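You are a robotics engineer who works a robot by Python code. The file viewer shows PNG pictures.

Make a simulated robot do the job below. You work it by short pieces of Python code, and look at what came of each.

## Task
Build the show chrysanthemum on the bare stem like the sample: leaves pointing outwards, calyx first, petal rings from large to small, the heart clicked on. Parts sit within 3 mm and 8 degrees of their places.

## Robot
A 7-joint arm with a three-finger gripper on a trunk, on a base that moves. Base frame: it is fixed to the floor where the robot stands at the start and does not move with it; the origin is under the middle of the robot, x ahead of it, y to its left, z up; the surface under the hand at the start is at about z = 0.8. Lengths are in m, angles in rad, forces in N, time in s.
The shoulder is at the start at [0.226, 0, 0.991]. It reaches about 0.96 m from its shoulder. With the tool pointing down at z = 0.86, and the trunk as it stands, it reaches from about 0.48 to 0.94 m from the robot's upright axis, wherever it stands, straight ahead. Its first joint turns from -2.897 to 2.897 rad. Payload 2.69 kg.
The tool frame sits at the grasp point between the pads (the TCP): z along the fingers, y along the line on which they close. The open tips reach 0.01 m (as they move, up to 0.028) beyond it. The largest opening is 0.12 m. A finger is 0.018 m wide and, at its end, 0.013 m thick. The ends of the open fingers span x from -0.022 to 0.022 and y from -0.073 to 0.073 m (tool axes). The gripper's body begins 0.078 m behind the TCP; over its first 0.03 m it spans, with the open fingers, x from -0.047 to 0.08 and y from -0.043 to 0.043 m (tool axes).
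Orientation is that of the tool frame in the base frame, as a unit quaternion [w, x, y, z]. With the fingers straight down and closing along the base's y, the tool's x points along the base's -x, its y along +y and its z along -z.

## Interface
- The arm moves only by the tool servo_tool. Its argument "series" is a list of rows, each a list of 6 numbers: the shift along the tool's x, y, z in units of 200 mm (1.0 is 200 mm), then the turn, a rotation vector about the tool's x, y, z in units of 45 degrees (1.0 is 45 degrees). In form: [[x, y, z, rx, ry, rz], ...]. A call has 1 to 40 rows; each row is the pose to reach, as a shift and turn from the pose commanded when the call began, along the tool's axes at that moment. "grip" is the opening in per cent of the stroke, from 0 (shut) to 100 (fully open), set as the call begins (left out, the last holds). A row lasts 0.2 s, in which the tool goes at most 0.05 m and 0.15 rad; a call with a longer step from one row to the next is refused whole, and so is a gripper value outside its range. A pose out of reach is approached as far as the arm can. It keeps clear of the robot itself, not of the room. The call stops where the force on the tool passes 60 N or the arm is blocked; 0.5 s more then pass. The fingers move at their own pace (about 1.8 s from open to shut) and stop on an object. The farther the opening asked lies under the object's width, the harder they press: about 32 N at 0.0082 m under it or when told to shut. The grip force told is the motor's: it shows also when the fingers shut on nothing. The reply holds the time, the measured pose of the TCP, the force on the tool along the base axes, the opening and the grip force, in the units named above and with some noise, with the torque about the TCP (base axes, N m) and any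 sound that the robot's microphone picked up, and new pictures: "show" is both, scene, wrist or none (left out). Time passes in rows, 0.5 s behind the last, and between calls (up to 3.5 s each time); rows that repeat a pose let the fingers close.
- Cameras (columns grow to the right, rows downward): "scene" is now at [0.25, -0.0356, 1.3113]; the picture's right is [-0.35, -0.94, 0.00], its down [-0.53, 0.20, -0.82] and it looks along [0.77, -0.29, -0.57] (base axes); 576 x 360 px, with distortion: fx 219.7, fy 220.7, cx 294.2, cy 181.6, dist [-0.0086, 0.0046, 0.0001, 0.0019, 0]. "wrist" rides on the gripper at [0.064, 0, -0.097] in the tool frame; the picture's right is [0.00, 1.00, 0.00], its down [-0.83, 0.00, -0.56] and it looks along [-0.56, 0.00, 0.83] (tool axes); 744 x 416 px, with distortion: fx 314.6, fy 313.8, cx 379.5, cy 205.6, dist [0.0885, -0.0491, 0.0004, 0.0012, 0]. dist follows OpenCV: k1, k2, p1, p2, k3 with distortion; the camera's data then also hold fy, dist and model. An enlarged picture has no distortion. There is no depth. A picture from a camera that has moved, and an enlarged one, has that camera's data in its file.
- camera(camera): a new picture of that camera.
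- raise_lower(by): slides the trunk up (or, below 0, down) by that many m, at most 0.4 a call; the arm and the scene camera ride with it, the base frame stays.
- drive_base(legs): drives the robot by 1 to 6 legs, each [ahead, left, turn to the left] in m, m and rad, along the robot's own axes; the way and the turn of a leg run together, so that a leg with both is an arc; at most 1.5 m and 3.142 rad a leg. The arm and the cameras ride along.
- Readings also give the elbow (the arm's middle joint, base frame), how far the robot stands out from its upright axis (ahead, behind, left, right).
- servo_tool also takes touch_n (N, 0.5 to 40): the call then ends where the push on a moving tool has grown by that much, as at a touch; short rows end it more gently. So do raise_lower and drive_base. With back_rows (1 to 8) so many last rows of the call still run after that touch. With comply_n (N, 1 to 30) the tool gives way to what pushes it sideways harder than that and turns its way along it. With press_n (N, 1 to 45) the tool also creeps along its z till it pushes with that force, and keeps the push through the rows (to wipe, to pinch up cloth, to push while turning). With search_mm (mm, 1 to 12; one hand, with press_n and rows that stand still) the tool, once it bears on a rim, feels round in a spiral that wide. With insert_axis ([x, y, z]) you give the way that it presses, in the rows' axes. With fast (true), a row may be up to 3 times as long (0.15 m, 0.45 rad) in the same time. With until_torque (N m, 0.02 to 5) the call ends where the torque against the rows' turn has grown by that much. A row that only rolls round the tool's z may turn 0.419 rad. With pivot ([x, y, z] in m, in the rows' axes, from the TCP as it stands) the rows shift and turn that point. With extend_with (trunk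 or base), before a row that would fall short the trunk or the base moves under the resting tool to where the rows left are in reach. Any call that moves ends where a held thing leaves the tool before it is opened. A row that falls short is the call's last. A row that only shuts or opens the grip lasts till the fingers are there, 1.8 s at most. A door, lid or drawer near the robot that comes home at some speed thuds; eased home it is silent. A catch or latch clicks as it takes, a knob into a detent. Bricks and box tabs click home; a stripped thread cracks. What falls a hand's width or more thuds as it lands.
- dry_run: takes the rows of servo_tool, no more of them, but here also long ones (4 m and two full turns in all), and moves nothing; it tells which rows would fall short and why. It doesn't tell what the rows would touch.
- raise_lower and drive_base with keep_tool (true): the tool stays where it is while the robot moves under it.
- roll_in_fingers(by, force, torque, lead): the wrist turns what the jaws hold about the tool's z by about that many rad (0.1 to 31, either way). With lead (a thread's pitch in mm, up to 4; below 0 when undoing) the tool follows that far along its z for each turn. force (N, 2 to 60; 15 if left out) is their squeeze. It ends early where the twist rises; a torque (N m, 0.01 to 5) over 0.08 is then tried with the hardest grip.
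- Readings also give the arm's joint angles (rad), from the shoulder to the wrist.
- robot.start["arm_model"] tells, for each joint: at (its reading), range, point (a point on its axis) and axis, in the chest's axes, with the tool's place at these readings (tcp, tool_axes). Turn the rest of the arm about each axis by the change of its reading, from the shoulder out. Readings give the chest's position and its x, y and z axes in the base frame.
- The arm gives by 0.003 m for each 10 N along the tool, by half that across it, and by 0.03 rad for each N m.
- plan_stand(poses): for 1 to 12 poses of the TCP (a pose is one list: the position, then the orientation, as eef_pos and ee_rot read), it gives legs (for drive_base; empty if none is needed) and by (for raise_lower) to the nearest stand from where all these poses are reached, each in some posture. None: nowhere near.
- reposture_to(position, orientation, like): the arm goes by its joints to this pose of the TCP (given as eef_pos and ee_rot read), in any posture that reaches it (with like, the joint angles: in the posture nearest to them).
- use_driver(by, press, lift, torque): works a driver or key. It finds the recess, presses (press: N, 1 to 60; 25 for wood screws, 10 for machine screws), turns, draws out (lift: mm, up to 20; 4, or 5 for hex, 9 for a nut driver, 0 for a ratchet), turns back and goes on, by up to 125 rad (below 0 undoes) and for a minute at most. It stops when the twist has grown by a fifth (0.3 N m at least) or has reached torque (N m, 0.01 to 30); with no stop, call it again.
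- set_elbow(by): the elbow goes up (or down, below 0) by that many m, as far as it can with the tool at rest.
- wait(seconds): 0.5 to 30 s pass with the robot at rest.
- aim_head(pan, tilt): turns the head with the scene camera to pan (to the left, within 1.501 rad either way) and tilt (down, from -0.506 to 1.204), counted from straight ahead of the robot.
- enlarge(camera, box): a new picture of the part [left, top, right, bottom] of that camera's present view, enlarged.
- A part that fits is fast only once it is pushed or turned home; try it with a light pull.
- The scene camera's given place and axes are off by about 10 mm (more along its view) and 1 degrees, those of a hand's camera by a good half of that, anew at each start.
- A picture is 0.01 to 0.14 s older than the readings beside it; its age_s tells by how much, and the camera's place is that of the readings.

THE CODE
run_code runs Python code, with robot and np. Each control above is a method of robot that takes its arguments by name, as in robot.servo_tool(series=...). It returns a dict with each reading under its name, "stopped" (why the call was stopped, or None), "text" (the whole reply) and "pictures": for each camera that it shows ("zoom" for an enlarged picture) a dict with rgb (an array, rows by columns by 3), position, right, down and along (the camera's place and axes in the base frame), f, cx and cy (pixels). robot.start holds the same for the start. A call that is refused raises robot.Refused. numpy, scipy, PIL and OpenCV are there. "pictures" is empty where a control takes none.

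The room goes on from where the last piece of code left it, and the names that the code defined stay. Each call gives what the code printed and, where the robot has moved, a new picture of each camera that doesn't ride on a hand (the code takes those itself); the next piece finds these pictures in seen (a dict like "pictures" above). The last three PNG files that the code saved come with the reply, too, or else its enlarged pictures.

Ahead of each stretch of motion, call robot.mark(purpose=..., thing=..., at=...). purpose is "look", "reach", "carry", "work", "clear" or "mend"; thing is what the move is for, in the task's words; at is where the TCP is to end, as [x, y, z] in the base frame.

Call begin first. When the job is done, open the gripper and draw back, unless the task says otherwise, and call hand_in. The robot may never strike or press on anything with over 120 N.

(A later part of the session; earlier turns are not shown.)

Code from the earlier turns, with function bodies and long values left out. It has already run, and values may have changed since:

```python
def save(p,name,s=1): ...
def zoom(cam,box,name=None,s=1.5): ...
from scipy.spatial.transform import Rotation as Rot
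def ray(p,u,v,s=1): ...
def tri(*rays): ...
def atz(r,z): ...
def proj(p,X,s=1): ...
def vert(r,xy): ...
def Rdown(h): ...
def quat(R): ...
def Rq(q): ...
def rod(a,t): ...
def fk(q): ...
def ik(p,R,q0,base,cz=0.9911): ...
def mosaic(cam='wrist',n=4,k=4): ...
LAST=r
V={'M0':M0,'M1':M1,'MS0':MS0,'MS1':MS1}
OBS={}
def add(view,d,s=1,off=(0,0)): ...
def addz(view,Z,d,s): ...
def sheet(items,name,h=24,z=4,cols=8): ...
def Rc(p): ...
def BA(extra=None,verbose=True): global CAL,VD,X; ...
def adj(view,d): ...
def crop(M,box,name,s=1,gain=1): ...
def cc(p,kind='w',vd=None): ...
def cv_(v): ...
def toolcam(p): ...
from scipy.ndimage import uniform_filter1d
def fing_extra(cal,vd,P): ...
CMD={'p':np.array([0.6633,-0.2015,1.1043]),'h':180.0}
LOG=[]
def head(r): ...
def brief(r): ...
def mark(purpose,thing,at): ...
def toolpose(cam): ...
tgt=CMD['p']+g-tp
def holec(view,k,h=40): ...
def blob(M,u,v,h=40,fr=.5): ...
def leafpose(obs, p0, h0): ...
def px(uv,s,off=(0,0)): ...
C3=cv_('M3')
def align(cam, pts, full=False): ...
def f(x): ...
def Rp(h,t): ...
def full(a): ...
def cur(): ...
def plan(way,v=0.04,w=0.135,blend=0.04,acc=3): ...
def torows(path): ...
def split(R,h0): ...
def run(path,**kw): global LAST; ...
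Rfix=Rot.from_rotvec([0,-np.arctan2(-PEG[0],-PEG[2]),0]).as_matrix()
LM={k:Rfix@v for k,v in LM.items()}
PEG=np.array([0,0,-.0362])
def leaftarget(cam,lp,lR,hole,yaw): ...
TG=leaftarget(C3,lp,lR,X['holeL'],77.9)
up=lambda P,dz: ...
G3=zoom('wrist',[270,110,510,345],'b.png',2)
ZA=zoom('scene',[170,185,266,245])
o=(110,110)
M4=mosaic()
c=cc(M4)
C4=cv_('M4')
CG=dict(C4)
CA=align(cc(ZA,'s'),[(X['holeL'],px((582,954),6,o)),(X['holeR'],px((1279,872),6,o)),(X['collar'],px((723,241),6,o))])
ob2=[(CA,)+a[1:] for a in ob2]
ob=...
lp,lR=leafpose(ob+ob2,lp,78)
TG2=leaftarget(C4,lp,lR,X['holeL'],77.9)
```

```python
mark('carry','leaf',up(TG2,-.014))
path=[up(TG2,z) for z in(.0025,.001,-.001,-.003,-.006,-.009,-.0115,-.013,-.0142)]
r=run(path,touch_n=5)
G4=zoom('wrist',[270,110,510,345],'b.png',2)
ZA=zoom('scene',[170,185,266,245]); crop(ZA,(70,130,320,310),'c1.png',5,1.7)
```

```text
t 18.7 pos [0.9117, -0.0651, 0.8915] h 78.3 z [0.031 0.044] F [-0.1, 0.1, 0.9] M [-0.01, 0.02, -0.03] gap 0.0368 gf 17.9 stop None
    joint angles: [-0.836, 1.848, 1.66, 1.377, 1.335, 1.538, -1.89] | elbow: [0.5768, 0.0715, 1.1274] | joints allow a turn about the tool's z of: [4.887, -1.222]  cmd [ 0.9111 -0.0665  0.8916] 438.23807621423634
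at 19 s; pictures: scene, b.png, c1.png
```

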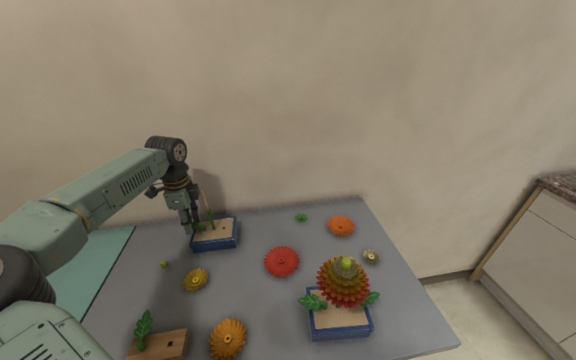

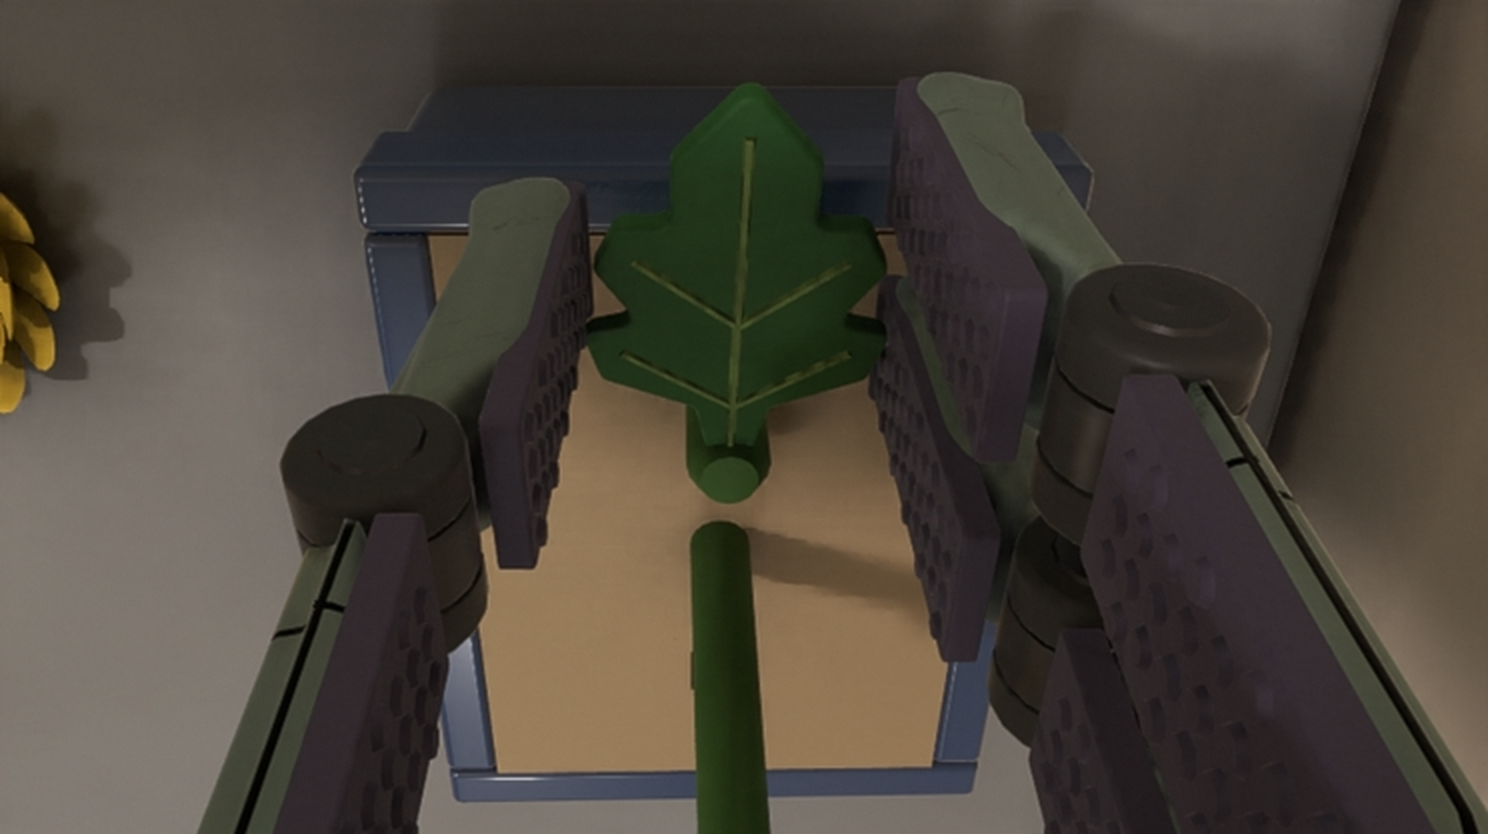

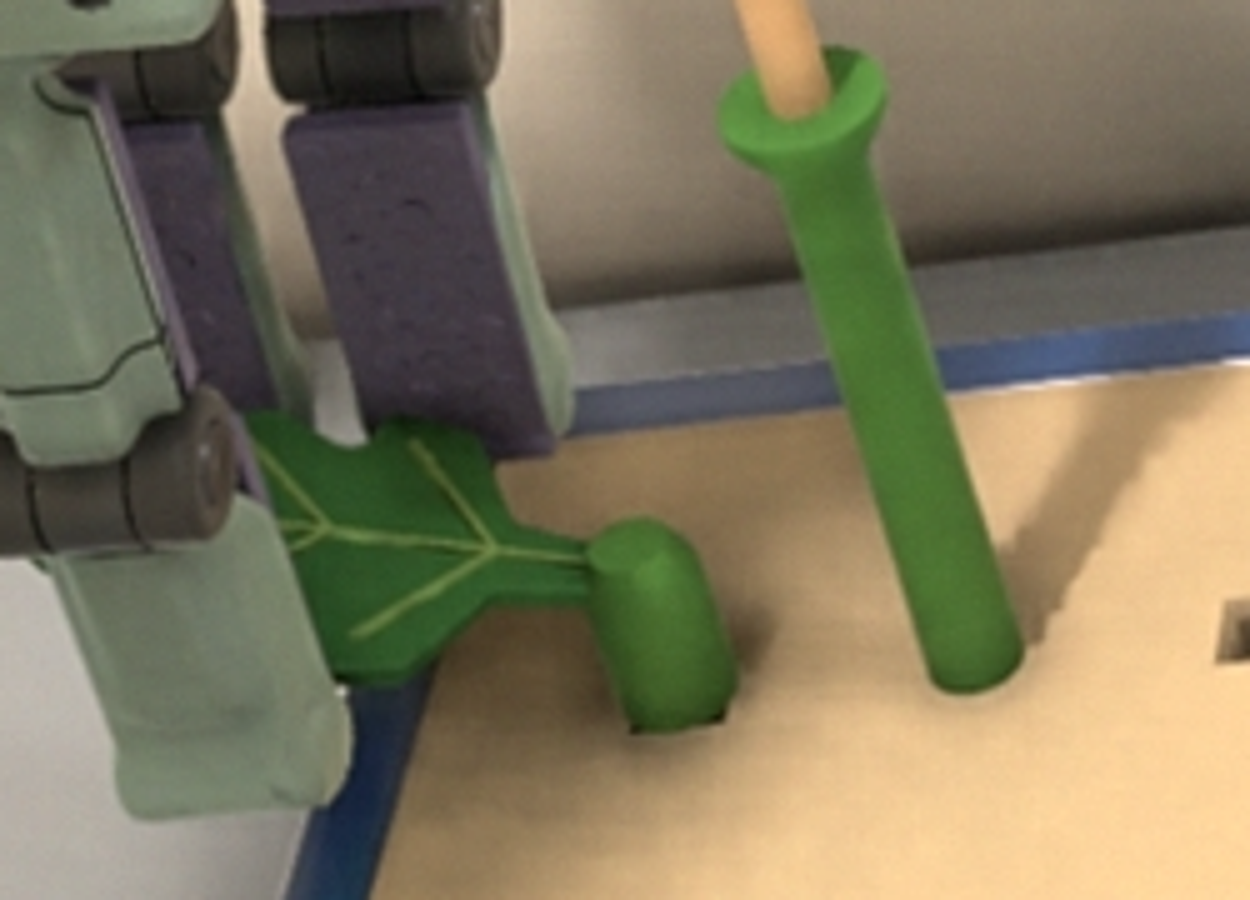

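```python
mark('work','leaf',up(TG2,-.016))
r=run([up(TG2,z) for z in(-.015,-.0158,-.0165,-.0165,-.0165)],touch_n=5)
G4=zoom('wrist',[270,110,510,345],'b.png',1.5)
ZA=zoom('scene',[170,185,266,245]); crop(ZA,(70,130,320,310),'c1.png',5,1.7)
```

```text
t 19.9 pos [0.9117, -0.065, 0.891] h 78.2 z [0.029 0.044] F [-0.2, 0.3, 1.9] M [-0.05, -0.02, 0.01] gap 0.0368 gf 18.6 stop None
    mean force: [-0.02, 0.1, 2.05] | joint angles: [-0.836, 1.848, 1.66, 1.377, 1.335, 1.536, -1.89] | elbow: [0.5789, 0.0747, 1.1266] | joints allow a turn about the tool's z of: [4.887, -1.222]  cmd [ 0.9111 -0.0665  0.8893] 438.23807621423634
at 20 s; pictures: scene, b.png, c1.png
```

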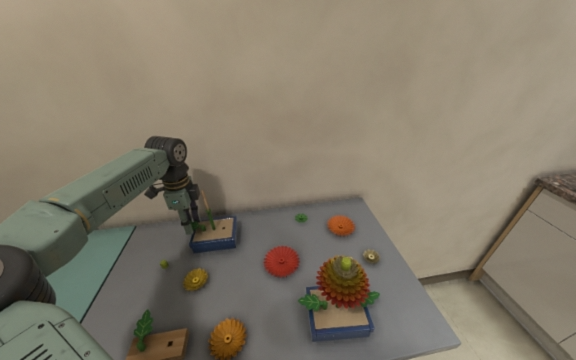

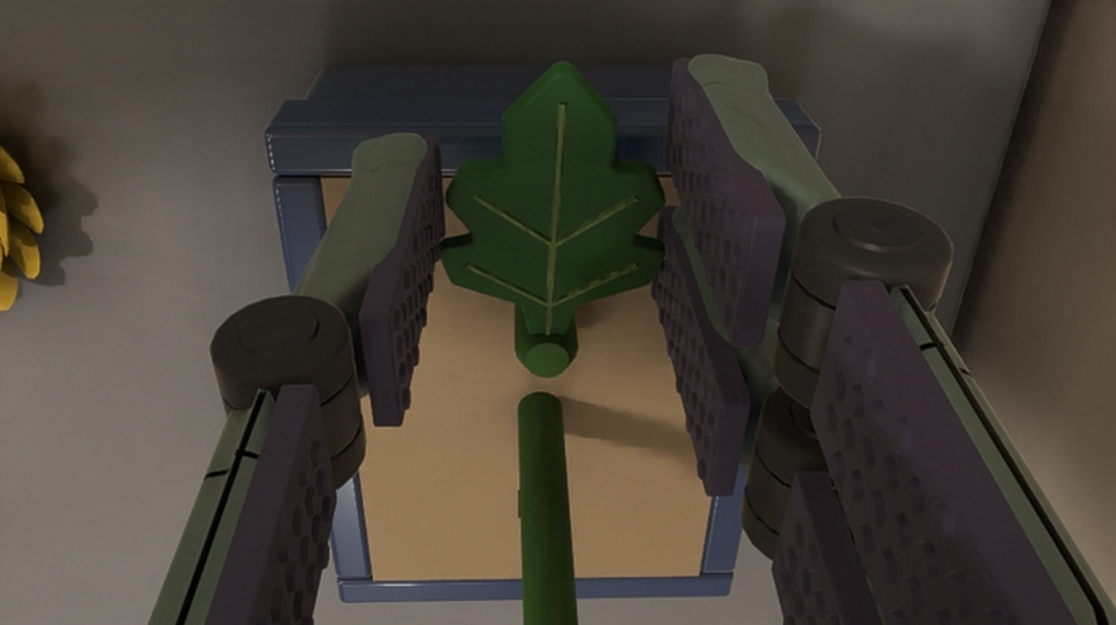

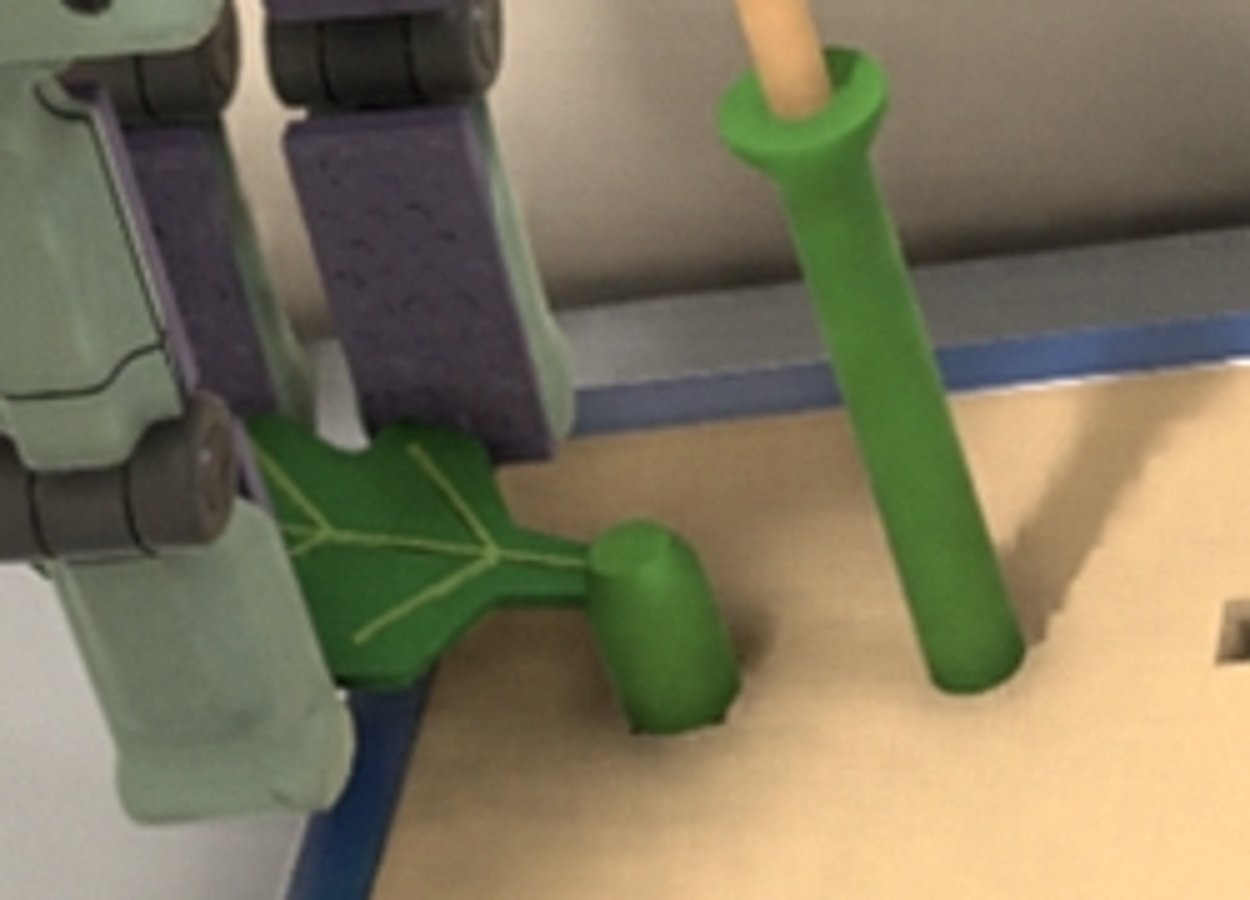

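```python
c0=cur()
mark('clear','leaf',up(c0,.04))
r=run([up(c0,.001)],grip=40)
ld2=X['Le']-X['leafL']; ld2[2]=0; ld2/=np.linalg.norm(ld2); print(np.degrees(np.arctan2(ld2[1],ld2[0])))
g2=np.r_[tgt+X['leafL']-X['leafR'],349.2]; g2[2]=tgt[2]
mark('reach','leaf',g2)
way=[up(c0,.04)+[0,.002,0,0,0,0],(0.86,-0.035,0.95,425),(0.69,0.028,0.935,355),up(g2,.045),g2]
r=run(plan(way,v=[.015,.03,.04,.04,.025,.012],blend=.03))
G5=zoom('wrist',[270,110,510,345],'b.png',2)
ZA=zoom('scene',[170,185,266,245]); crop(ZA,(70,130,420,310),'c1.png',4,1.7)
```

```text
t 20.6 pos [0.9106, -0.0667, 0.891] h 78.3 z [0.032 0.046] F [-0.8, 0.9, 0.1] M [0.0, 0.0, 0.0] gap 0.0484 gf 0.1 stop None
    joint angles: [-0.836, 1.848, 1.662, 1.381, 1.337, 1.534, -1.894] | elbow: [0.575, 0.0734, 1.1279] | joints allow a turn about the tool's z of: [4.887, -1.222]  cmd [ 0.9111 -0.0665  0.8903] 438.23807621423634
-10.544133723401371
t 24.8 pos [0.6643, 0.0335, 0.8656] h -10.7 z [-0.004  0.002] F [-0.2, -0.7, 0.1] M [0.0, 0.04, -0.01] gap 0.0484 gf 0.1 stop None
    joint angles: [-1.59, 1.662, 1.428, 2.154, 1.414, 1.644, -0.387] | elbow: [0.3452, 0.1965, 1.0699] | joints allow a turn about the tool's z of: [3.316, -2.618]  cmd [0.6633 0.0328 0.8647] 349.19999999999413
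at 25 s; pictures: scene, b.png, c1.png
```

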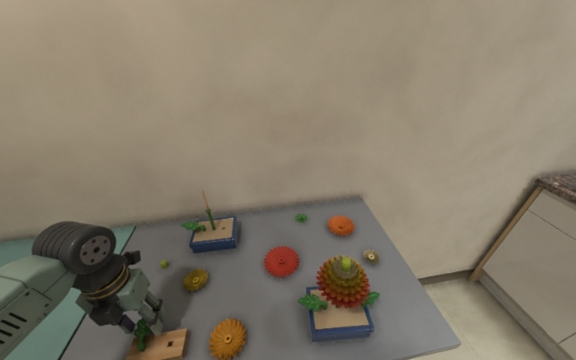

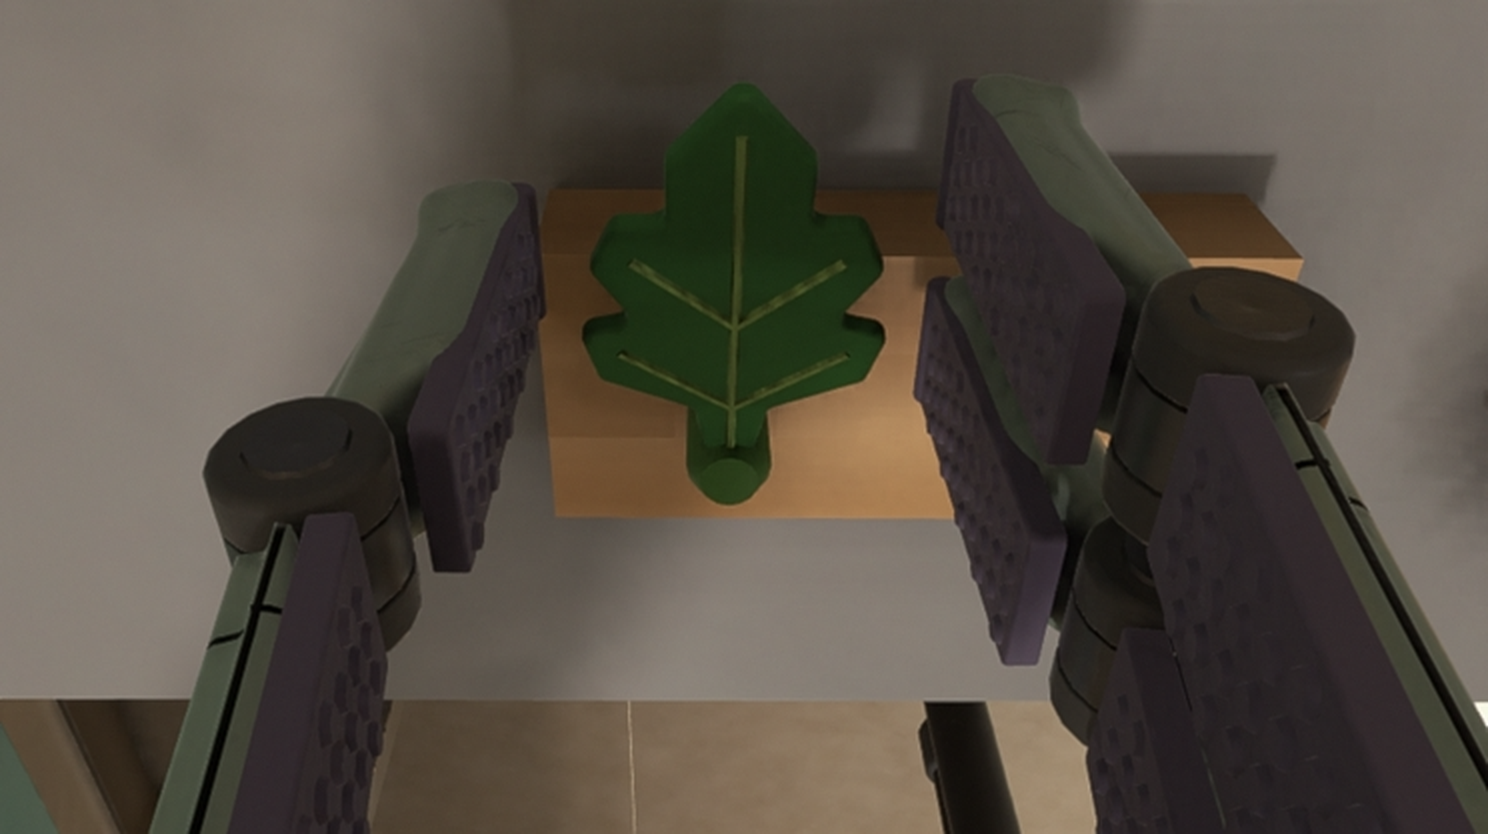

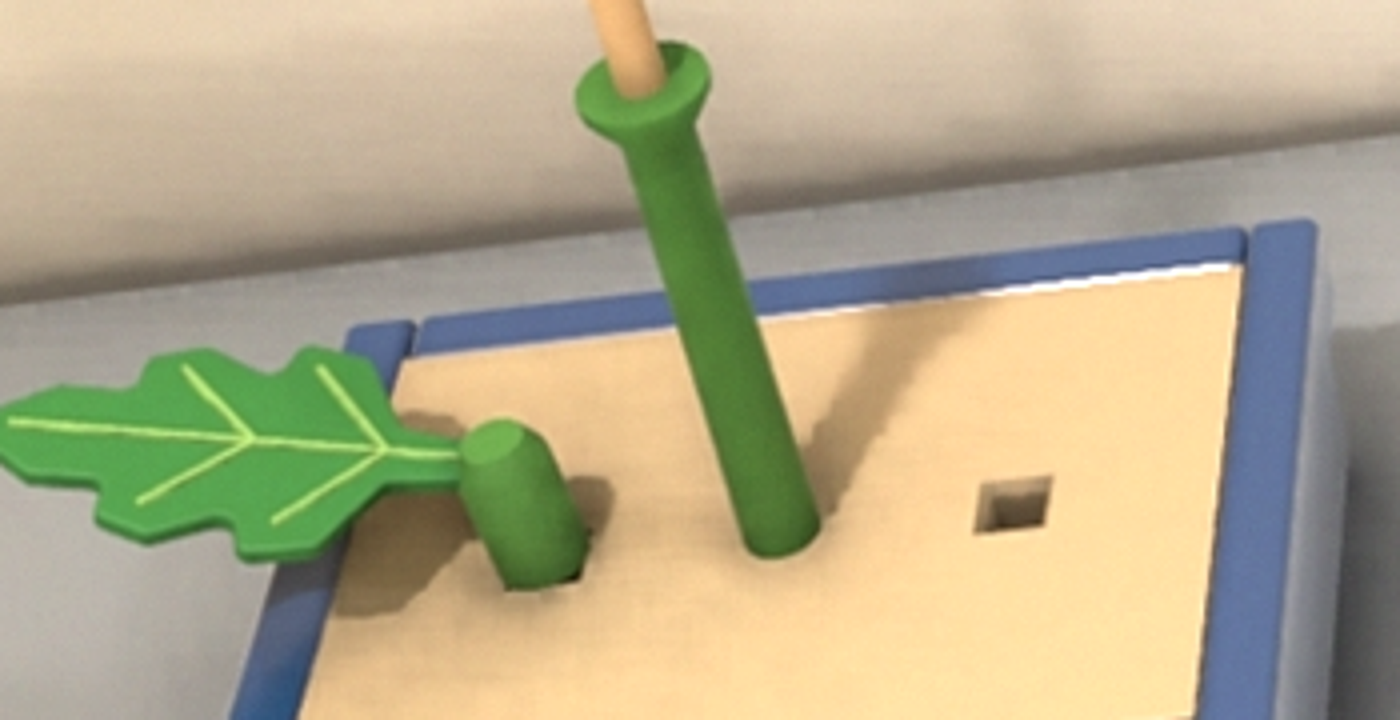

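```python
r=run([cur()],grip=26)
G5=zoom('wrist',[270,110,510,345])
# leaf in the tool frame, from its resting pose in the block
CT=toolcam(G5)
ob=[(CT,LM[k],px(uv,2),.7) for k,uv in {'j1':(731,408),'j2':(735,328),'e':(741,139),'1l':(847,356),'1r':(619,355),'2l':(844,265),'2r':(630,264),'top':(729,482)}.items()]
if 0.034<r['finger_gap']<0.039:
    dr=Rdown(257.9)[:,0]; tilt=0.055*np.cross(dr,[0,0,1])[:2]
    PR=np.r_[X['holeR']+0.0305*dr+[0.0005,0,0.0622],257.9,tilt]; print(PR)
    mark('carry','leaf',up(PR,-.015)); c0=cur()
    way=[up(c0,.022),up(c0,.06),(0.72,-0.10,0.95,305),(0.83,-0.195,0.95,265),up(PR,.035),up(PR,.006)]
    path=plan(way,v=[.008,.015,.03,.04,.04,.025,.01]); print(len(path),np.linalg.norm(path[:,:2]-X['collar'][:2],axis=1).min())
    d=robot.dry_run(series=torows(path))['text']; print(d)
    if d.startswith('every'):
        r=run(path)
        M5=mosaic();V['M5']=M5; save(M5,'m.png',.5)
        crop(M5,(1100,450,2000,1450),'c2.png',1.4,1.4)
        ZA=zoom('scene',[170,185,266,245]); crop(ZA,(170,110,420,290),'c1.png',6,1.7)
```

```text
t 26.0 pos [0.6643, 0.0335, 0.8656] h -10.7 z [-0.004  0.002] F [0.1, -0.8, 0.5] M [0.0, 0.0, 0.0] gap 0.0369 gf 18.7 stop None
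    mean force: [0.28, -0.37, 0.01] | joint angles: [-1.59, 1.662, 1.426, 2.154, 1.414, 1.642, -0.387] | elbow: [0.3452, 0.1965, 1.0699] | joints allow a turn about the tool's z of: [3.316, -2.618]  cmd [0.6633 0.0328 0.8647] 349.19999999999413
[  0.8867  -0.1863   0.9058 257.9     -0.0538   0.0115]
20 0.06053426616835514
every row is in reach
t 30.5 pos [0.8867, -0.1861, 0.9131] h -102.3 z [-0.01  -0.057] F [-0.6, 0.4, 0.5] M [0.0, 0.0, 0.03] gap 0.0369 gf 18.5 stop None
    joint angles: [-0.717, 1.71, 1.426, 1.459, 1.396, 1.696, 1.014] | elbow: [0.6059, 0.0456, 1.0884] | joints allow a turn about the tool's z of: [1.92, -4.189]  cmd [ 0.8867 -0.1863  0.9118] 257.8999999999977
at 30 s; pictures: scene, m.png, c2.png, c1.png
```

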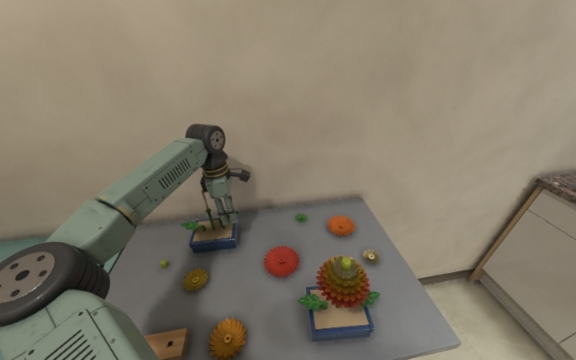

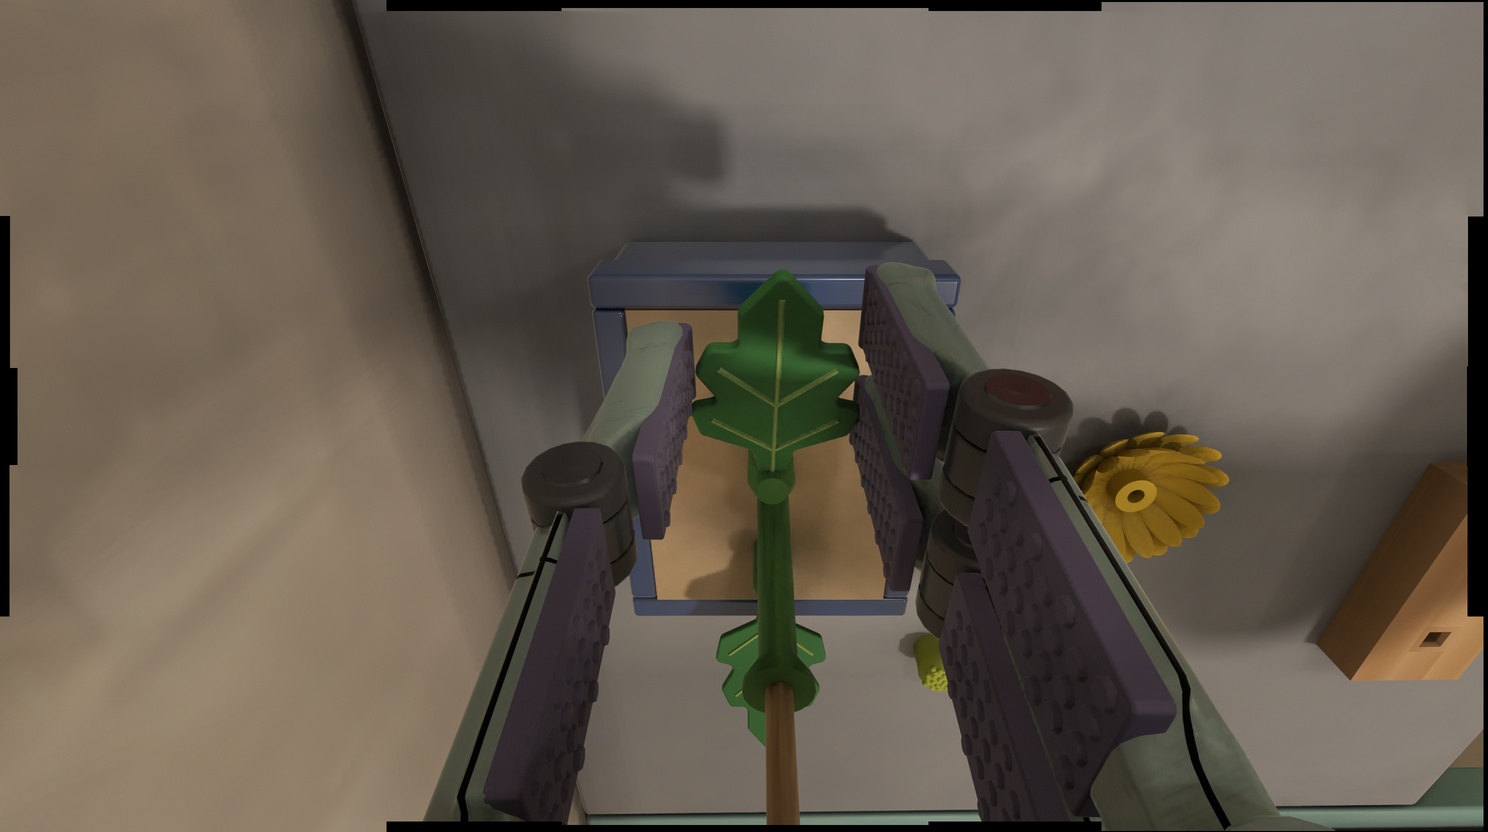

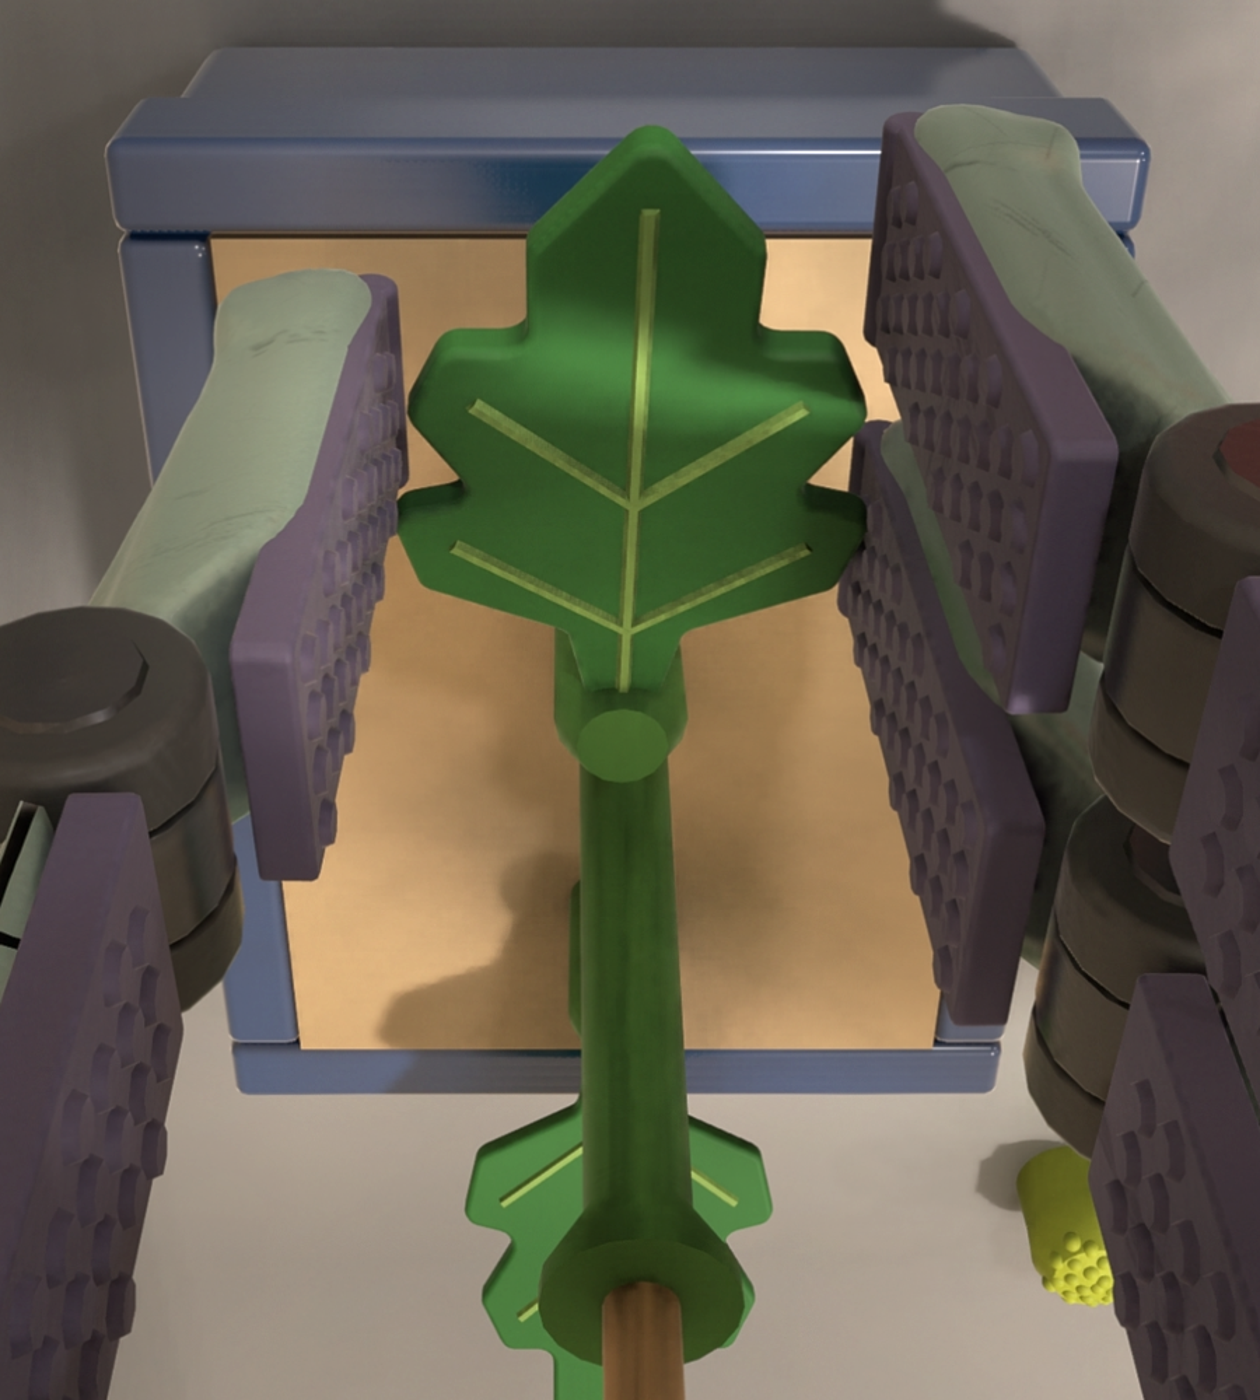

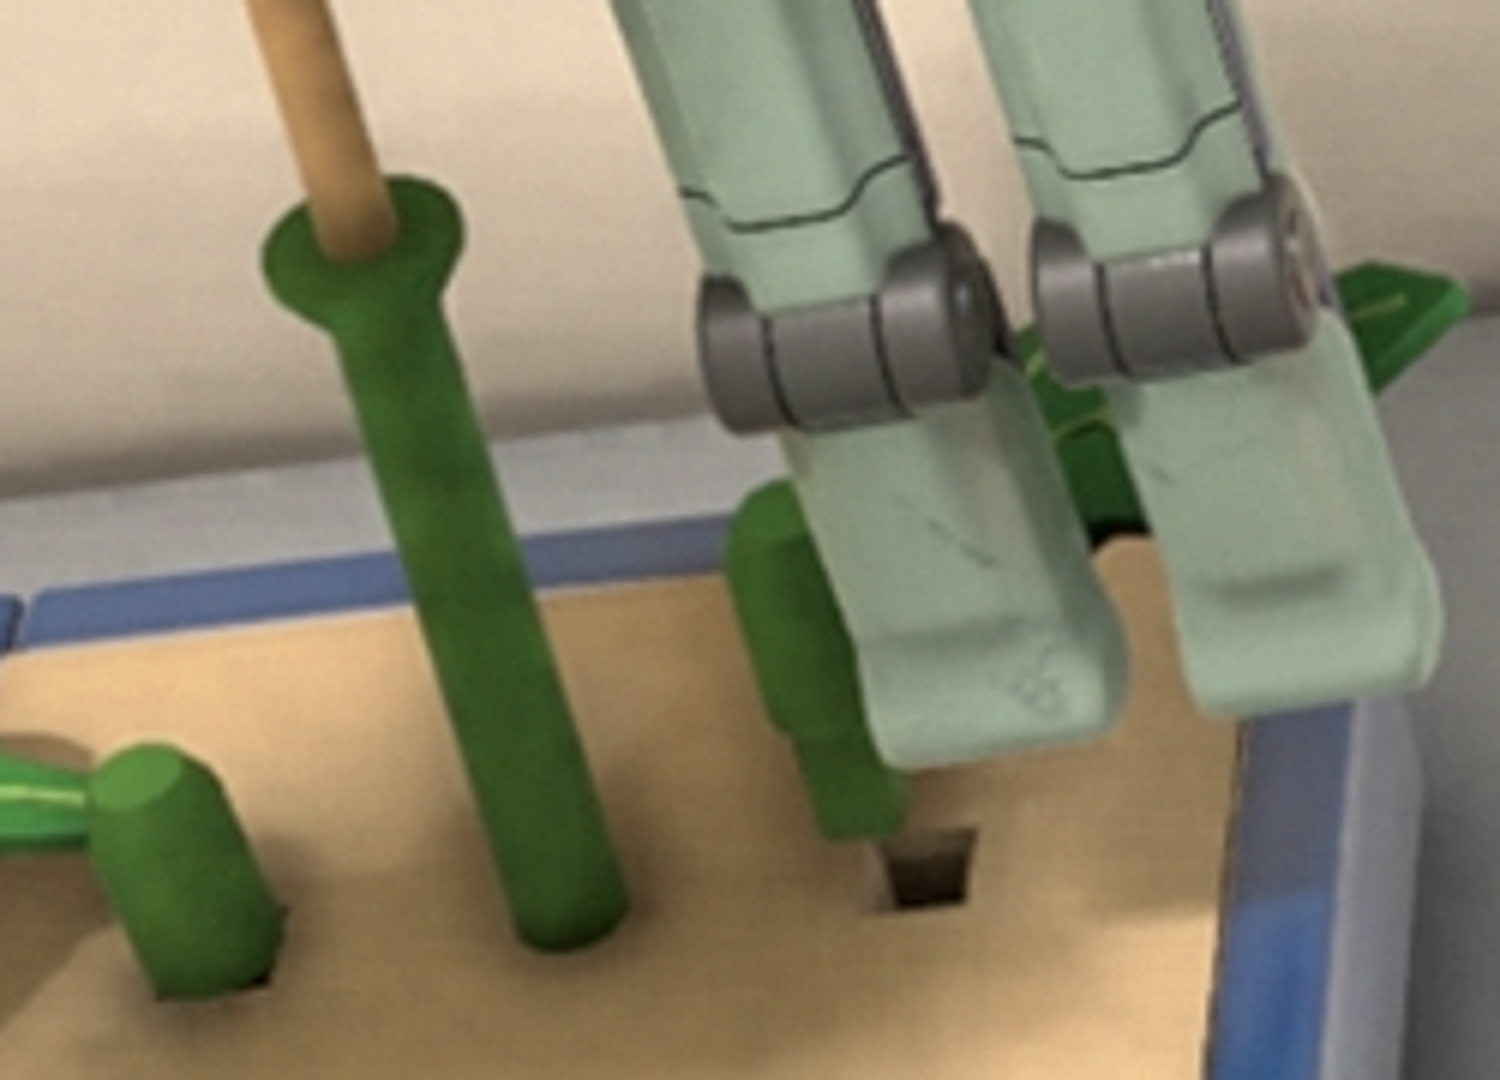

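```python
add('M5',{'sandFR':(212,238),'sandFL':(301,1049),'sandNL':(933,1050),'collar':(642,1305)},1.4,(1100,450))
add('M5',{'yellow':(1136,495.5),'b4':(1351,680)},.5); holec('M5','yellow',30)
BA(fing_extra,False); print(CAL['w'],VD['M5'],X['holeL'],X['holeR'],X['collar'])
C5=cv_('M5'); o=(110,110)
CA=align(cc(ZA,'s'),[(X['holeL'],px((582,954),6,o)),(X['holeR'],px((1279,872),6,o)),(X['collar'],px((723,241),6,o))])
o=(170,110)
ob2=[(CA,LM[k],px(uv,6,o),.7) for k,uv in {'e':(1405,298),'top':(783,511)}.items()]+[(CA,PEG,px((868,806.5),6,o),.3)]
ob=[(C5,LM[k],px(uv,1.4,(1100,450)),1) for k,uv in {'j1':(627,631),'j2':(633,508),'e':(651,215),'1l':(809,551),'1r':(452,548),'2l':(807,410),'2r':(471,407),'top':(622,746)}.items()]
lp,lR=leafpose(ob+ob2,X['holeR']+[0,0,.04],258)
TG=leaftarget(C5,lp,lR,X['holeR'],257.9); print(TG,TG-cur(),toolpose(C5)[0]-CMD['p'])
```

```text
[-0.004  -0.0045 -0.0004  0.0033  0.0039  0.0019] [ 0.      0.0007 -0.0009 -0.0009  0.0003 -0.0005] [ 0.905  -0.098   0.8438] [ 0.8925 -0.1567  0.8438] [ 0.8986 -0.1272  0.9235]
align [-0.0001  0.0002  0.0003 -0.0004  0.      0.0004] [ 0.1  0.1  0.1  0.  -0.2 -0.1]
top [ 0.8942 -0.1538  0.8877] yaw,pitch,roll [257.2353  -0.1279   0.4695] peg tip [ 0.8944 -0.1539  0.8517] rms 0.6429770376887473
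[  0.8856  -0.1894   0.9041 258.5771  -0.05     0.0184] [-0.0011 -0.0031 -0.0077  0.6771  0.0038  0.0069] [0.0005 0.0011 0.0007]
at 30 s; pictures: none, as the robot has not moved
```

```python
r=run(plan([up(TG,.0012)],v=.004,acc=2))
G6=zoom('wrist',[270,110,510,370],'b.png',2)
ZA=zoom('scene',[170,185,266,245]); crop(ZA,(280,190,380,280),'c1.png',10,1.7)
print([ (proj(CA,X['holeR']+[0,0,z])-(280,190)+.5)*10-.5 for z in(0,.0012)])
```

```text
t 31.4 pos [0.8851, -0.1897, 0.9053] h -101.5 z [-0.018 -0.054] F [0.2, 0.3, -0.3] M [0.01, 0.01, -0.03] gap 0.0369 gf 18.6 stop None
    joint angles: [-0.71, 1.703, 1.436, 1.464, 1.4, 1.693, 0.997] | elbow: [0.6106, 0.042, 1.0815] | joints allow a turn about the tool's z of: [1.92, -4.189]  cmd [ 0.8856 -0.1894  0.9053] 258.5770897646354
[array([432.7069, 654.023 ]), array([428.3703, 638.1874])]
at 31 s; pictures: scene, b.png, c1.png
```

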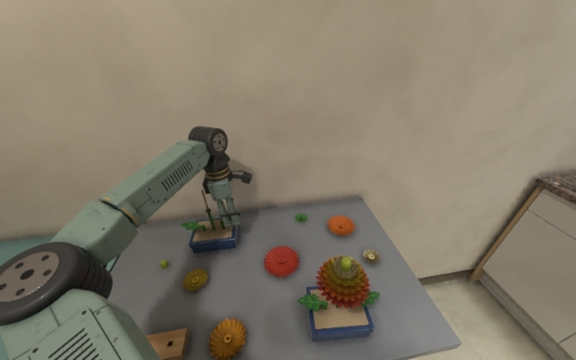

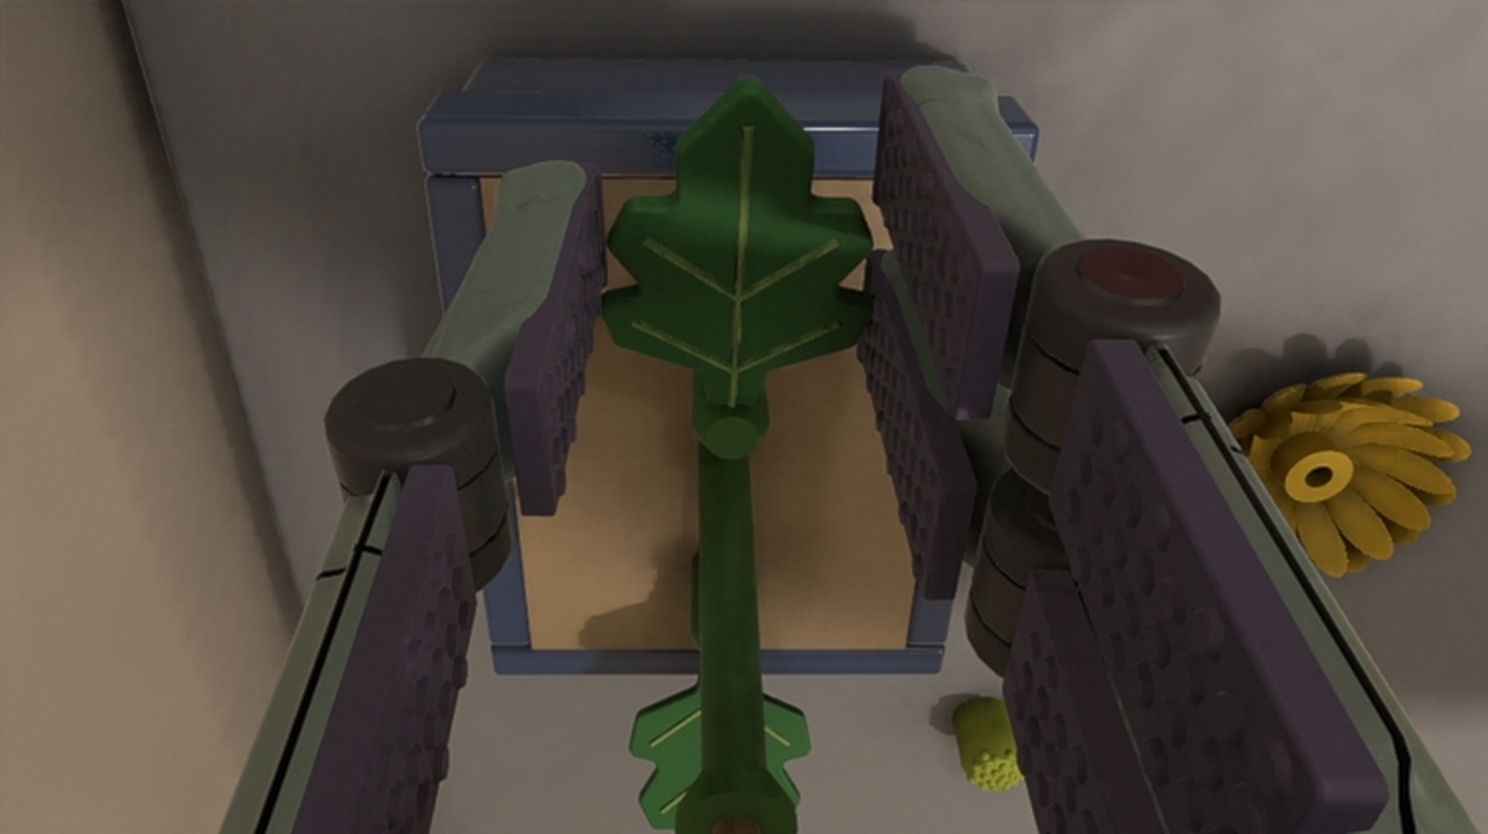

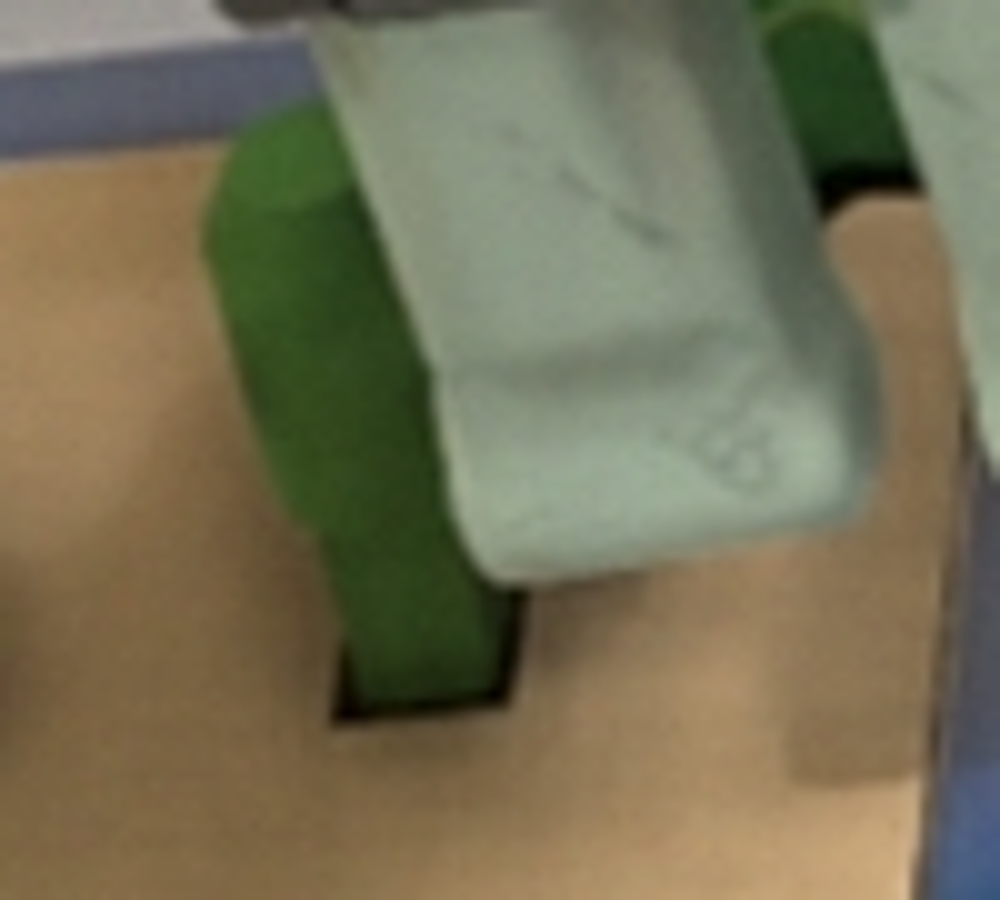

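```python
TG[0]+=.0003
mark('work','leaf',up(TG,-.0155))
r=run([up(TG,z) for z in(-.001,-.003,-.006,-.009,-.0115,-.013,-.0142,-.015,-.0156,-.0156)],touch_n=5)
G6=zoom('wrist',[270,110,510,370],'b.png',1.5)
ZA=zoom('scene',[170,185,266,245]); crop(ZA,(130,170,430,300),'c1.png',5,1.7)
ZC=zoom('scene',[255,195,360,285],'c2.png',2.5)
```

```text
t 33.6 pos [0.8862, -0.19, 0.8899] h -101.5 z [-0.018 -0.054] F [-0.8, -1.3, 4.7] M [0.05, 0.04, 0.02] gap 0.0369 gf 18.4 stop None
    joint angles: [-0.714, 1.684, 1.454, 1.473, 1.417, 1.672, 0.997] | elbow: [0.61, 0.0476, 1.0768] | joints allow a turn about the tool's z of: [1.92, -4.189]  cmd [ 0.8859 -0.1894  0.8885] 258.5770897646354
at 34 s; pictures: scene, b.png, c1.png, c2.png
```

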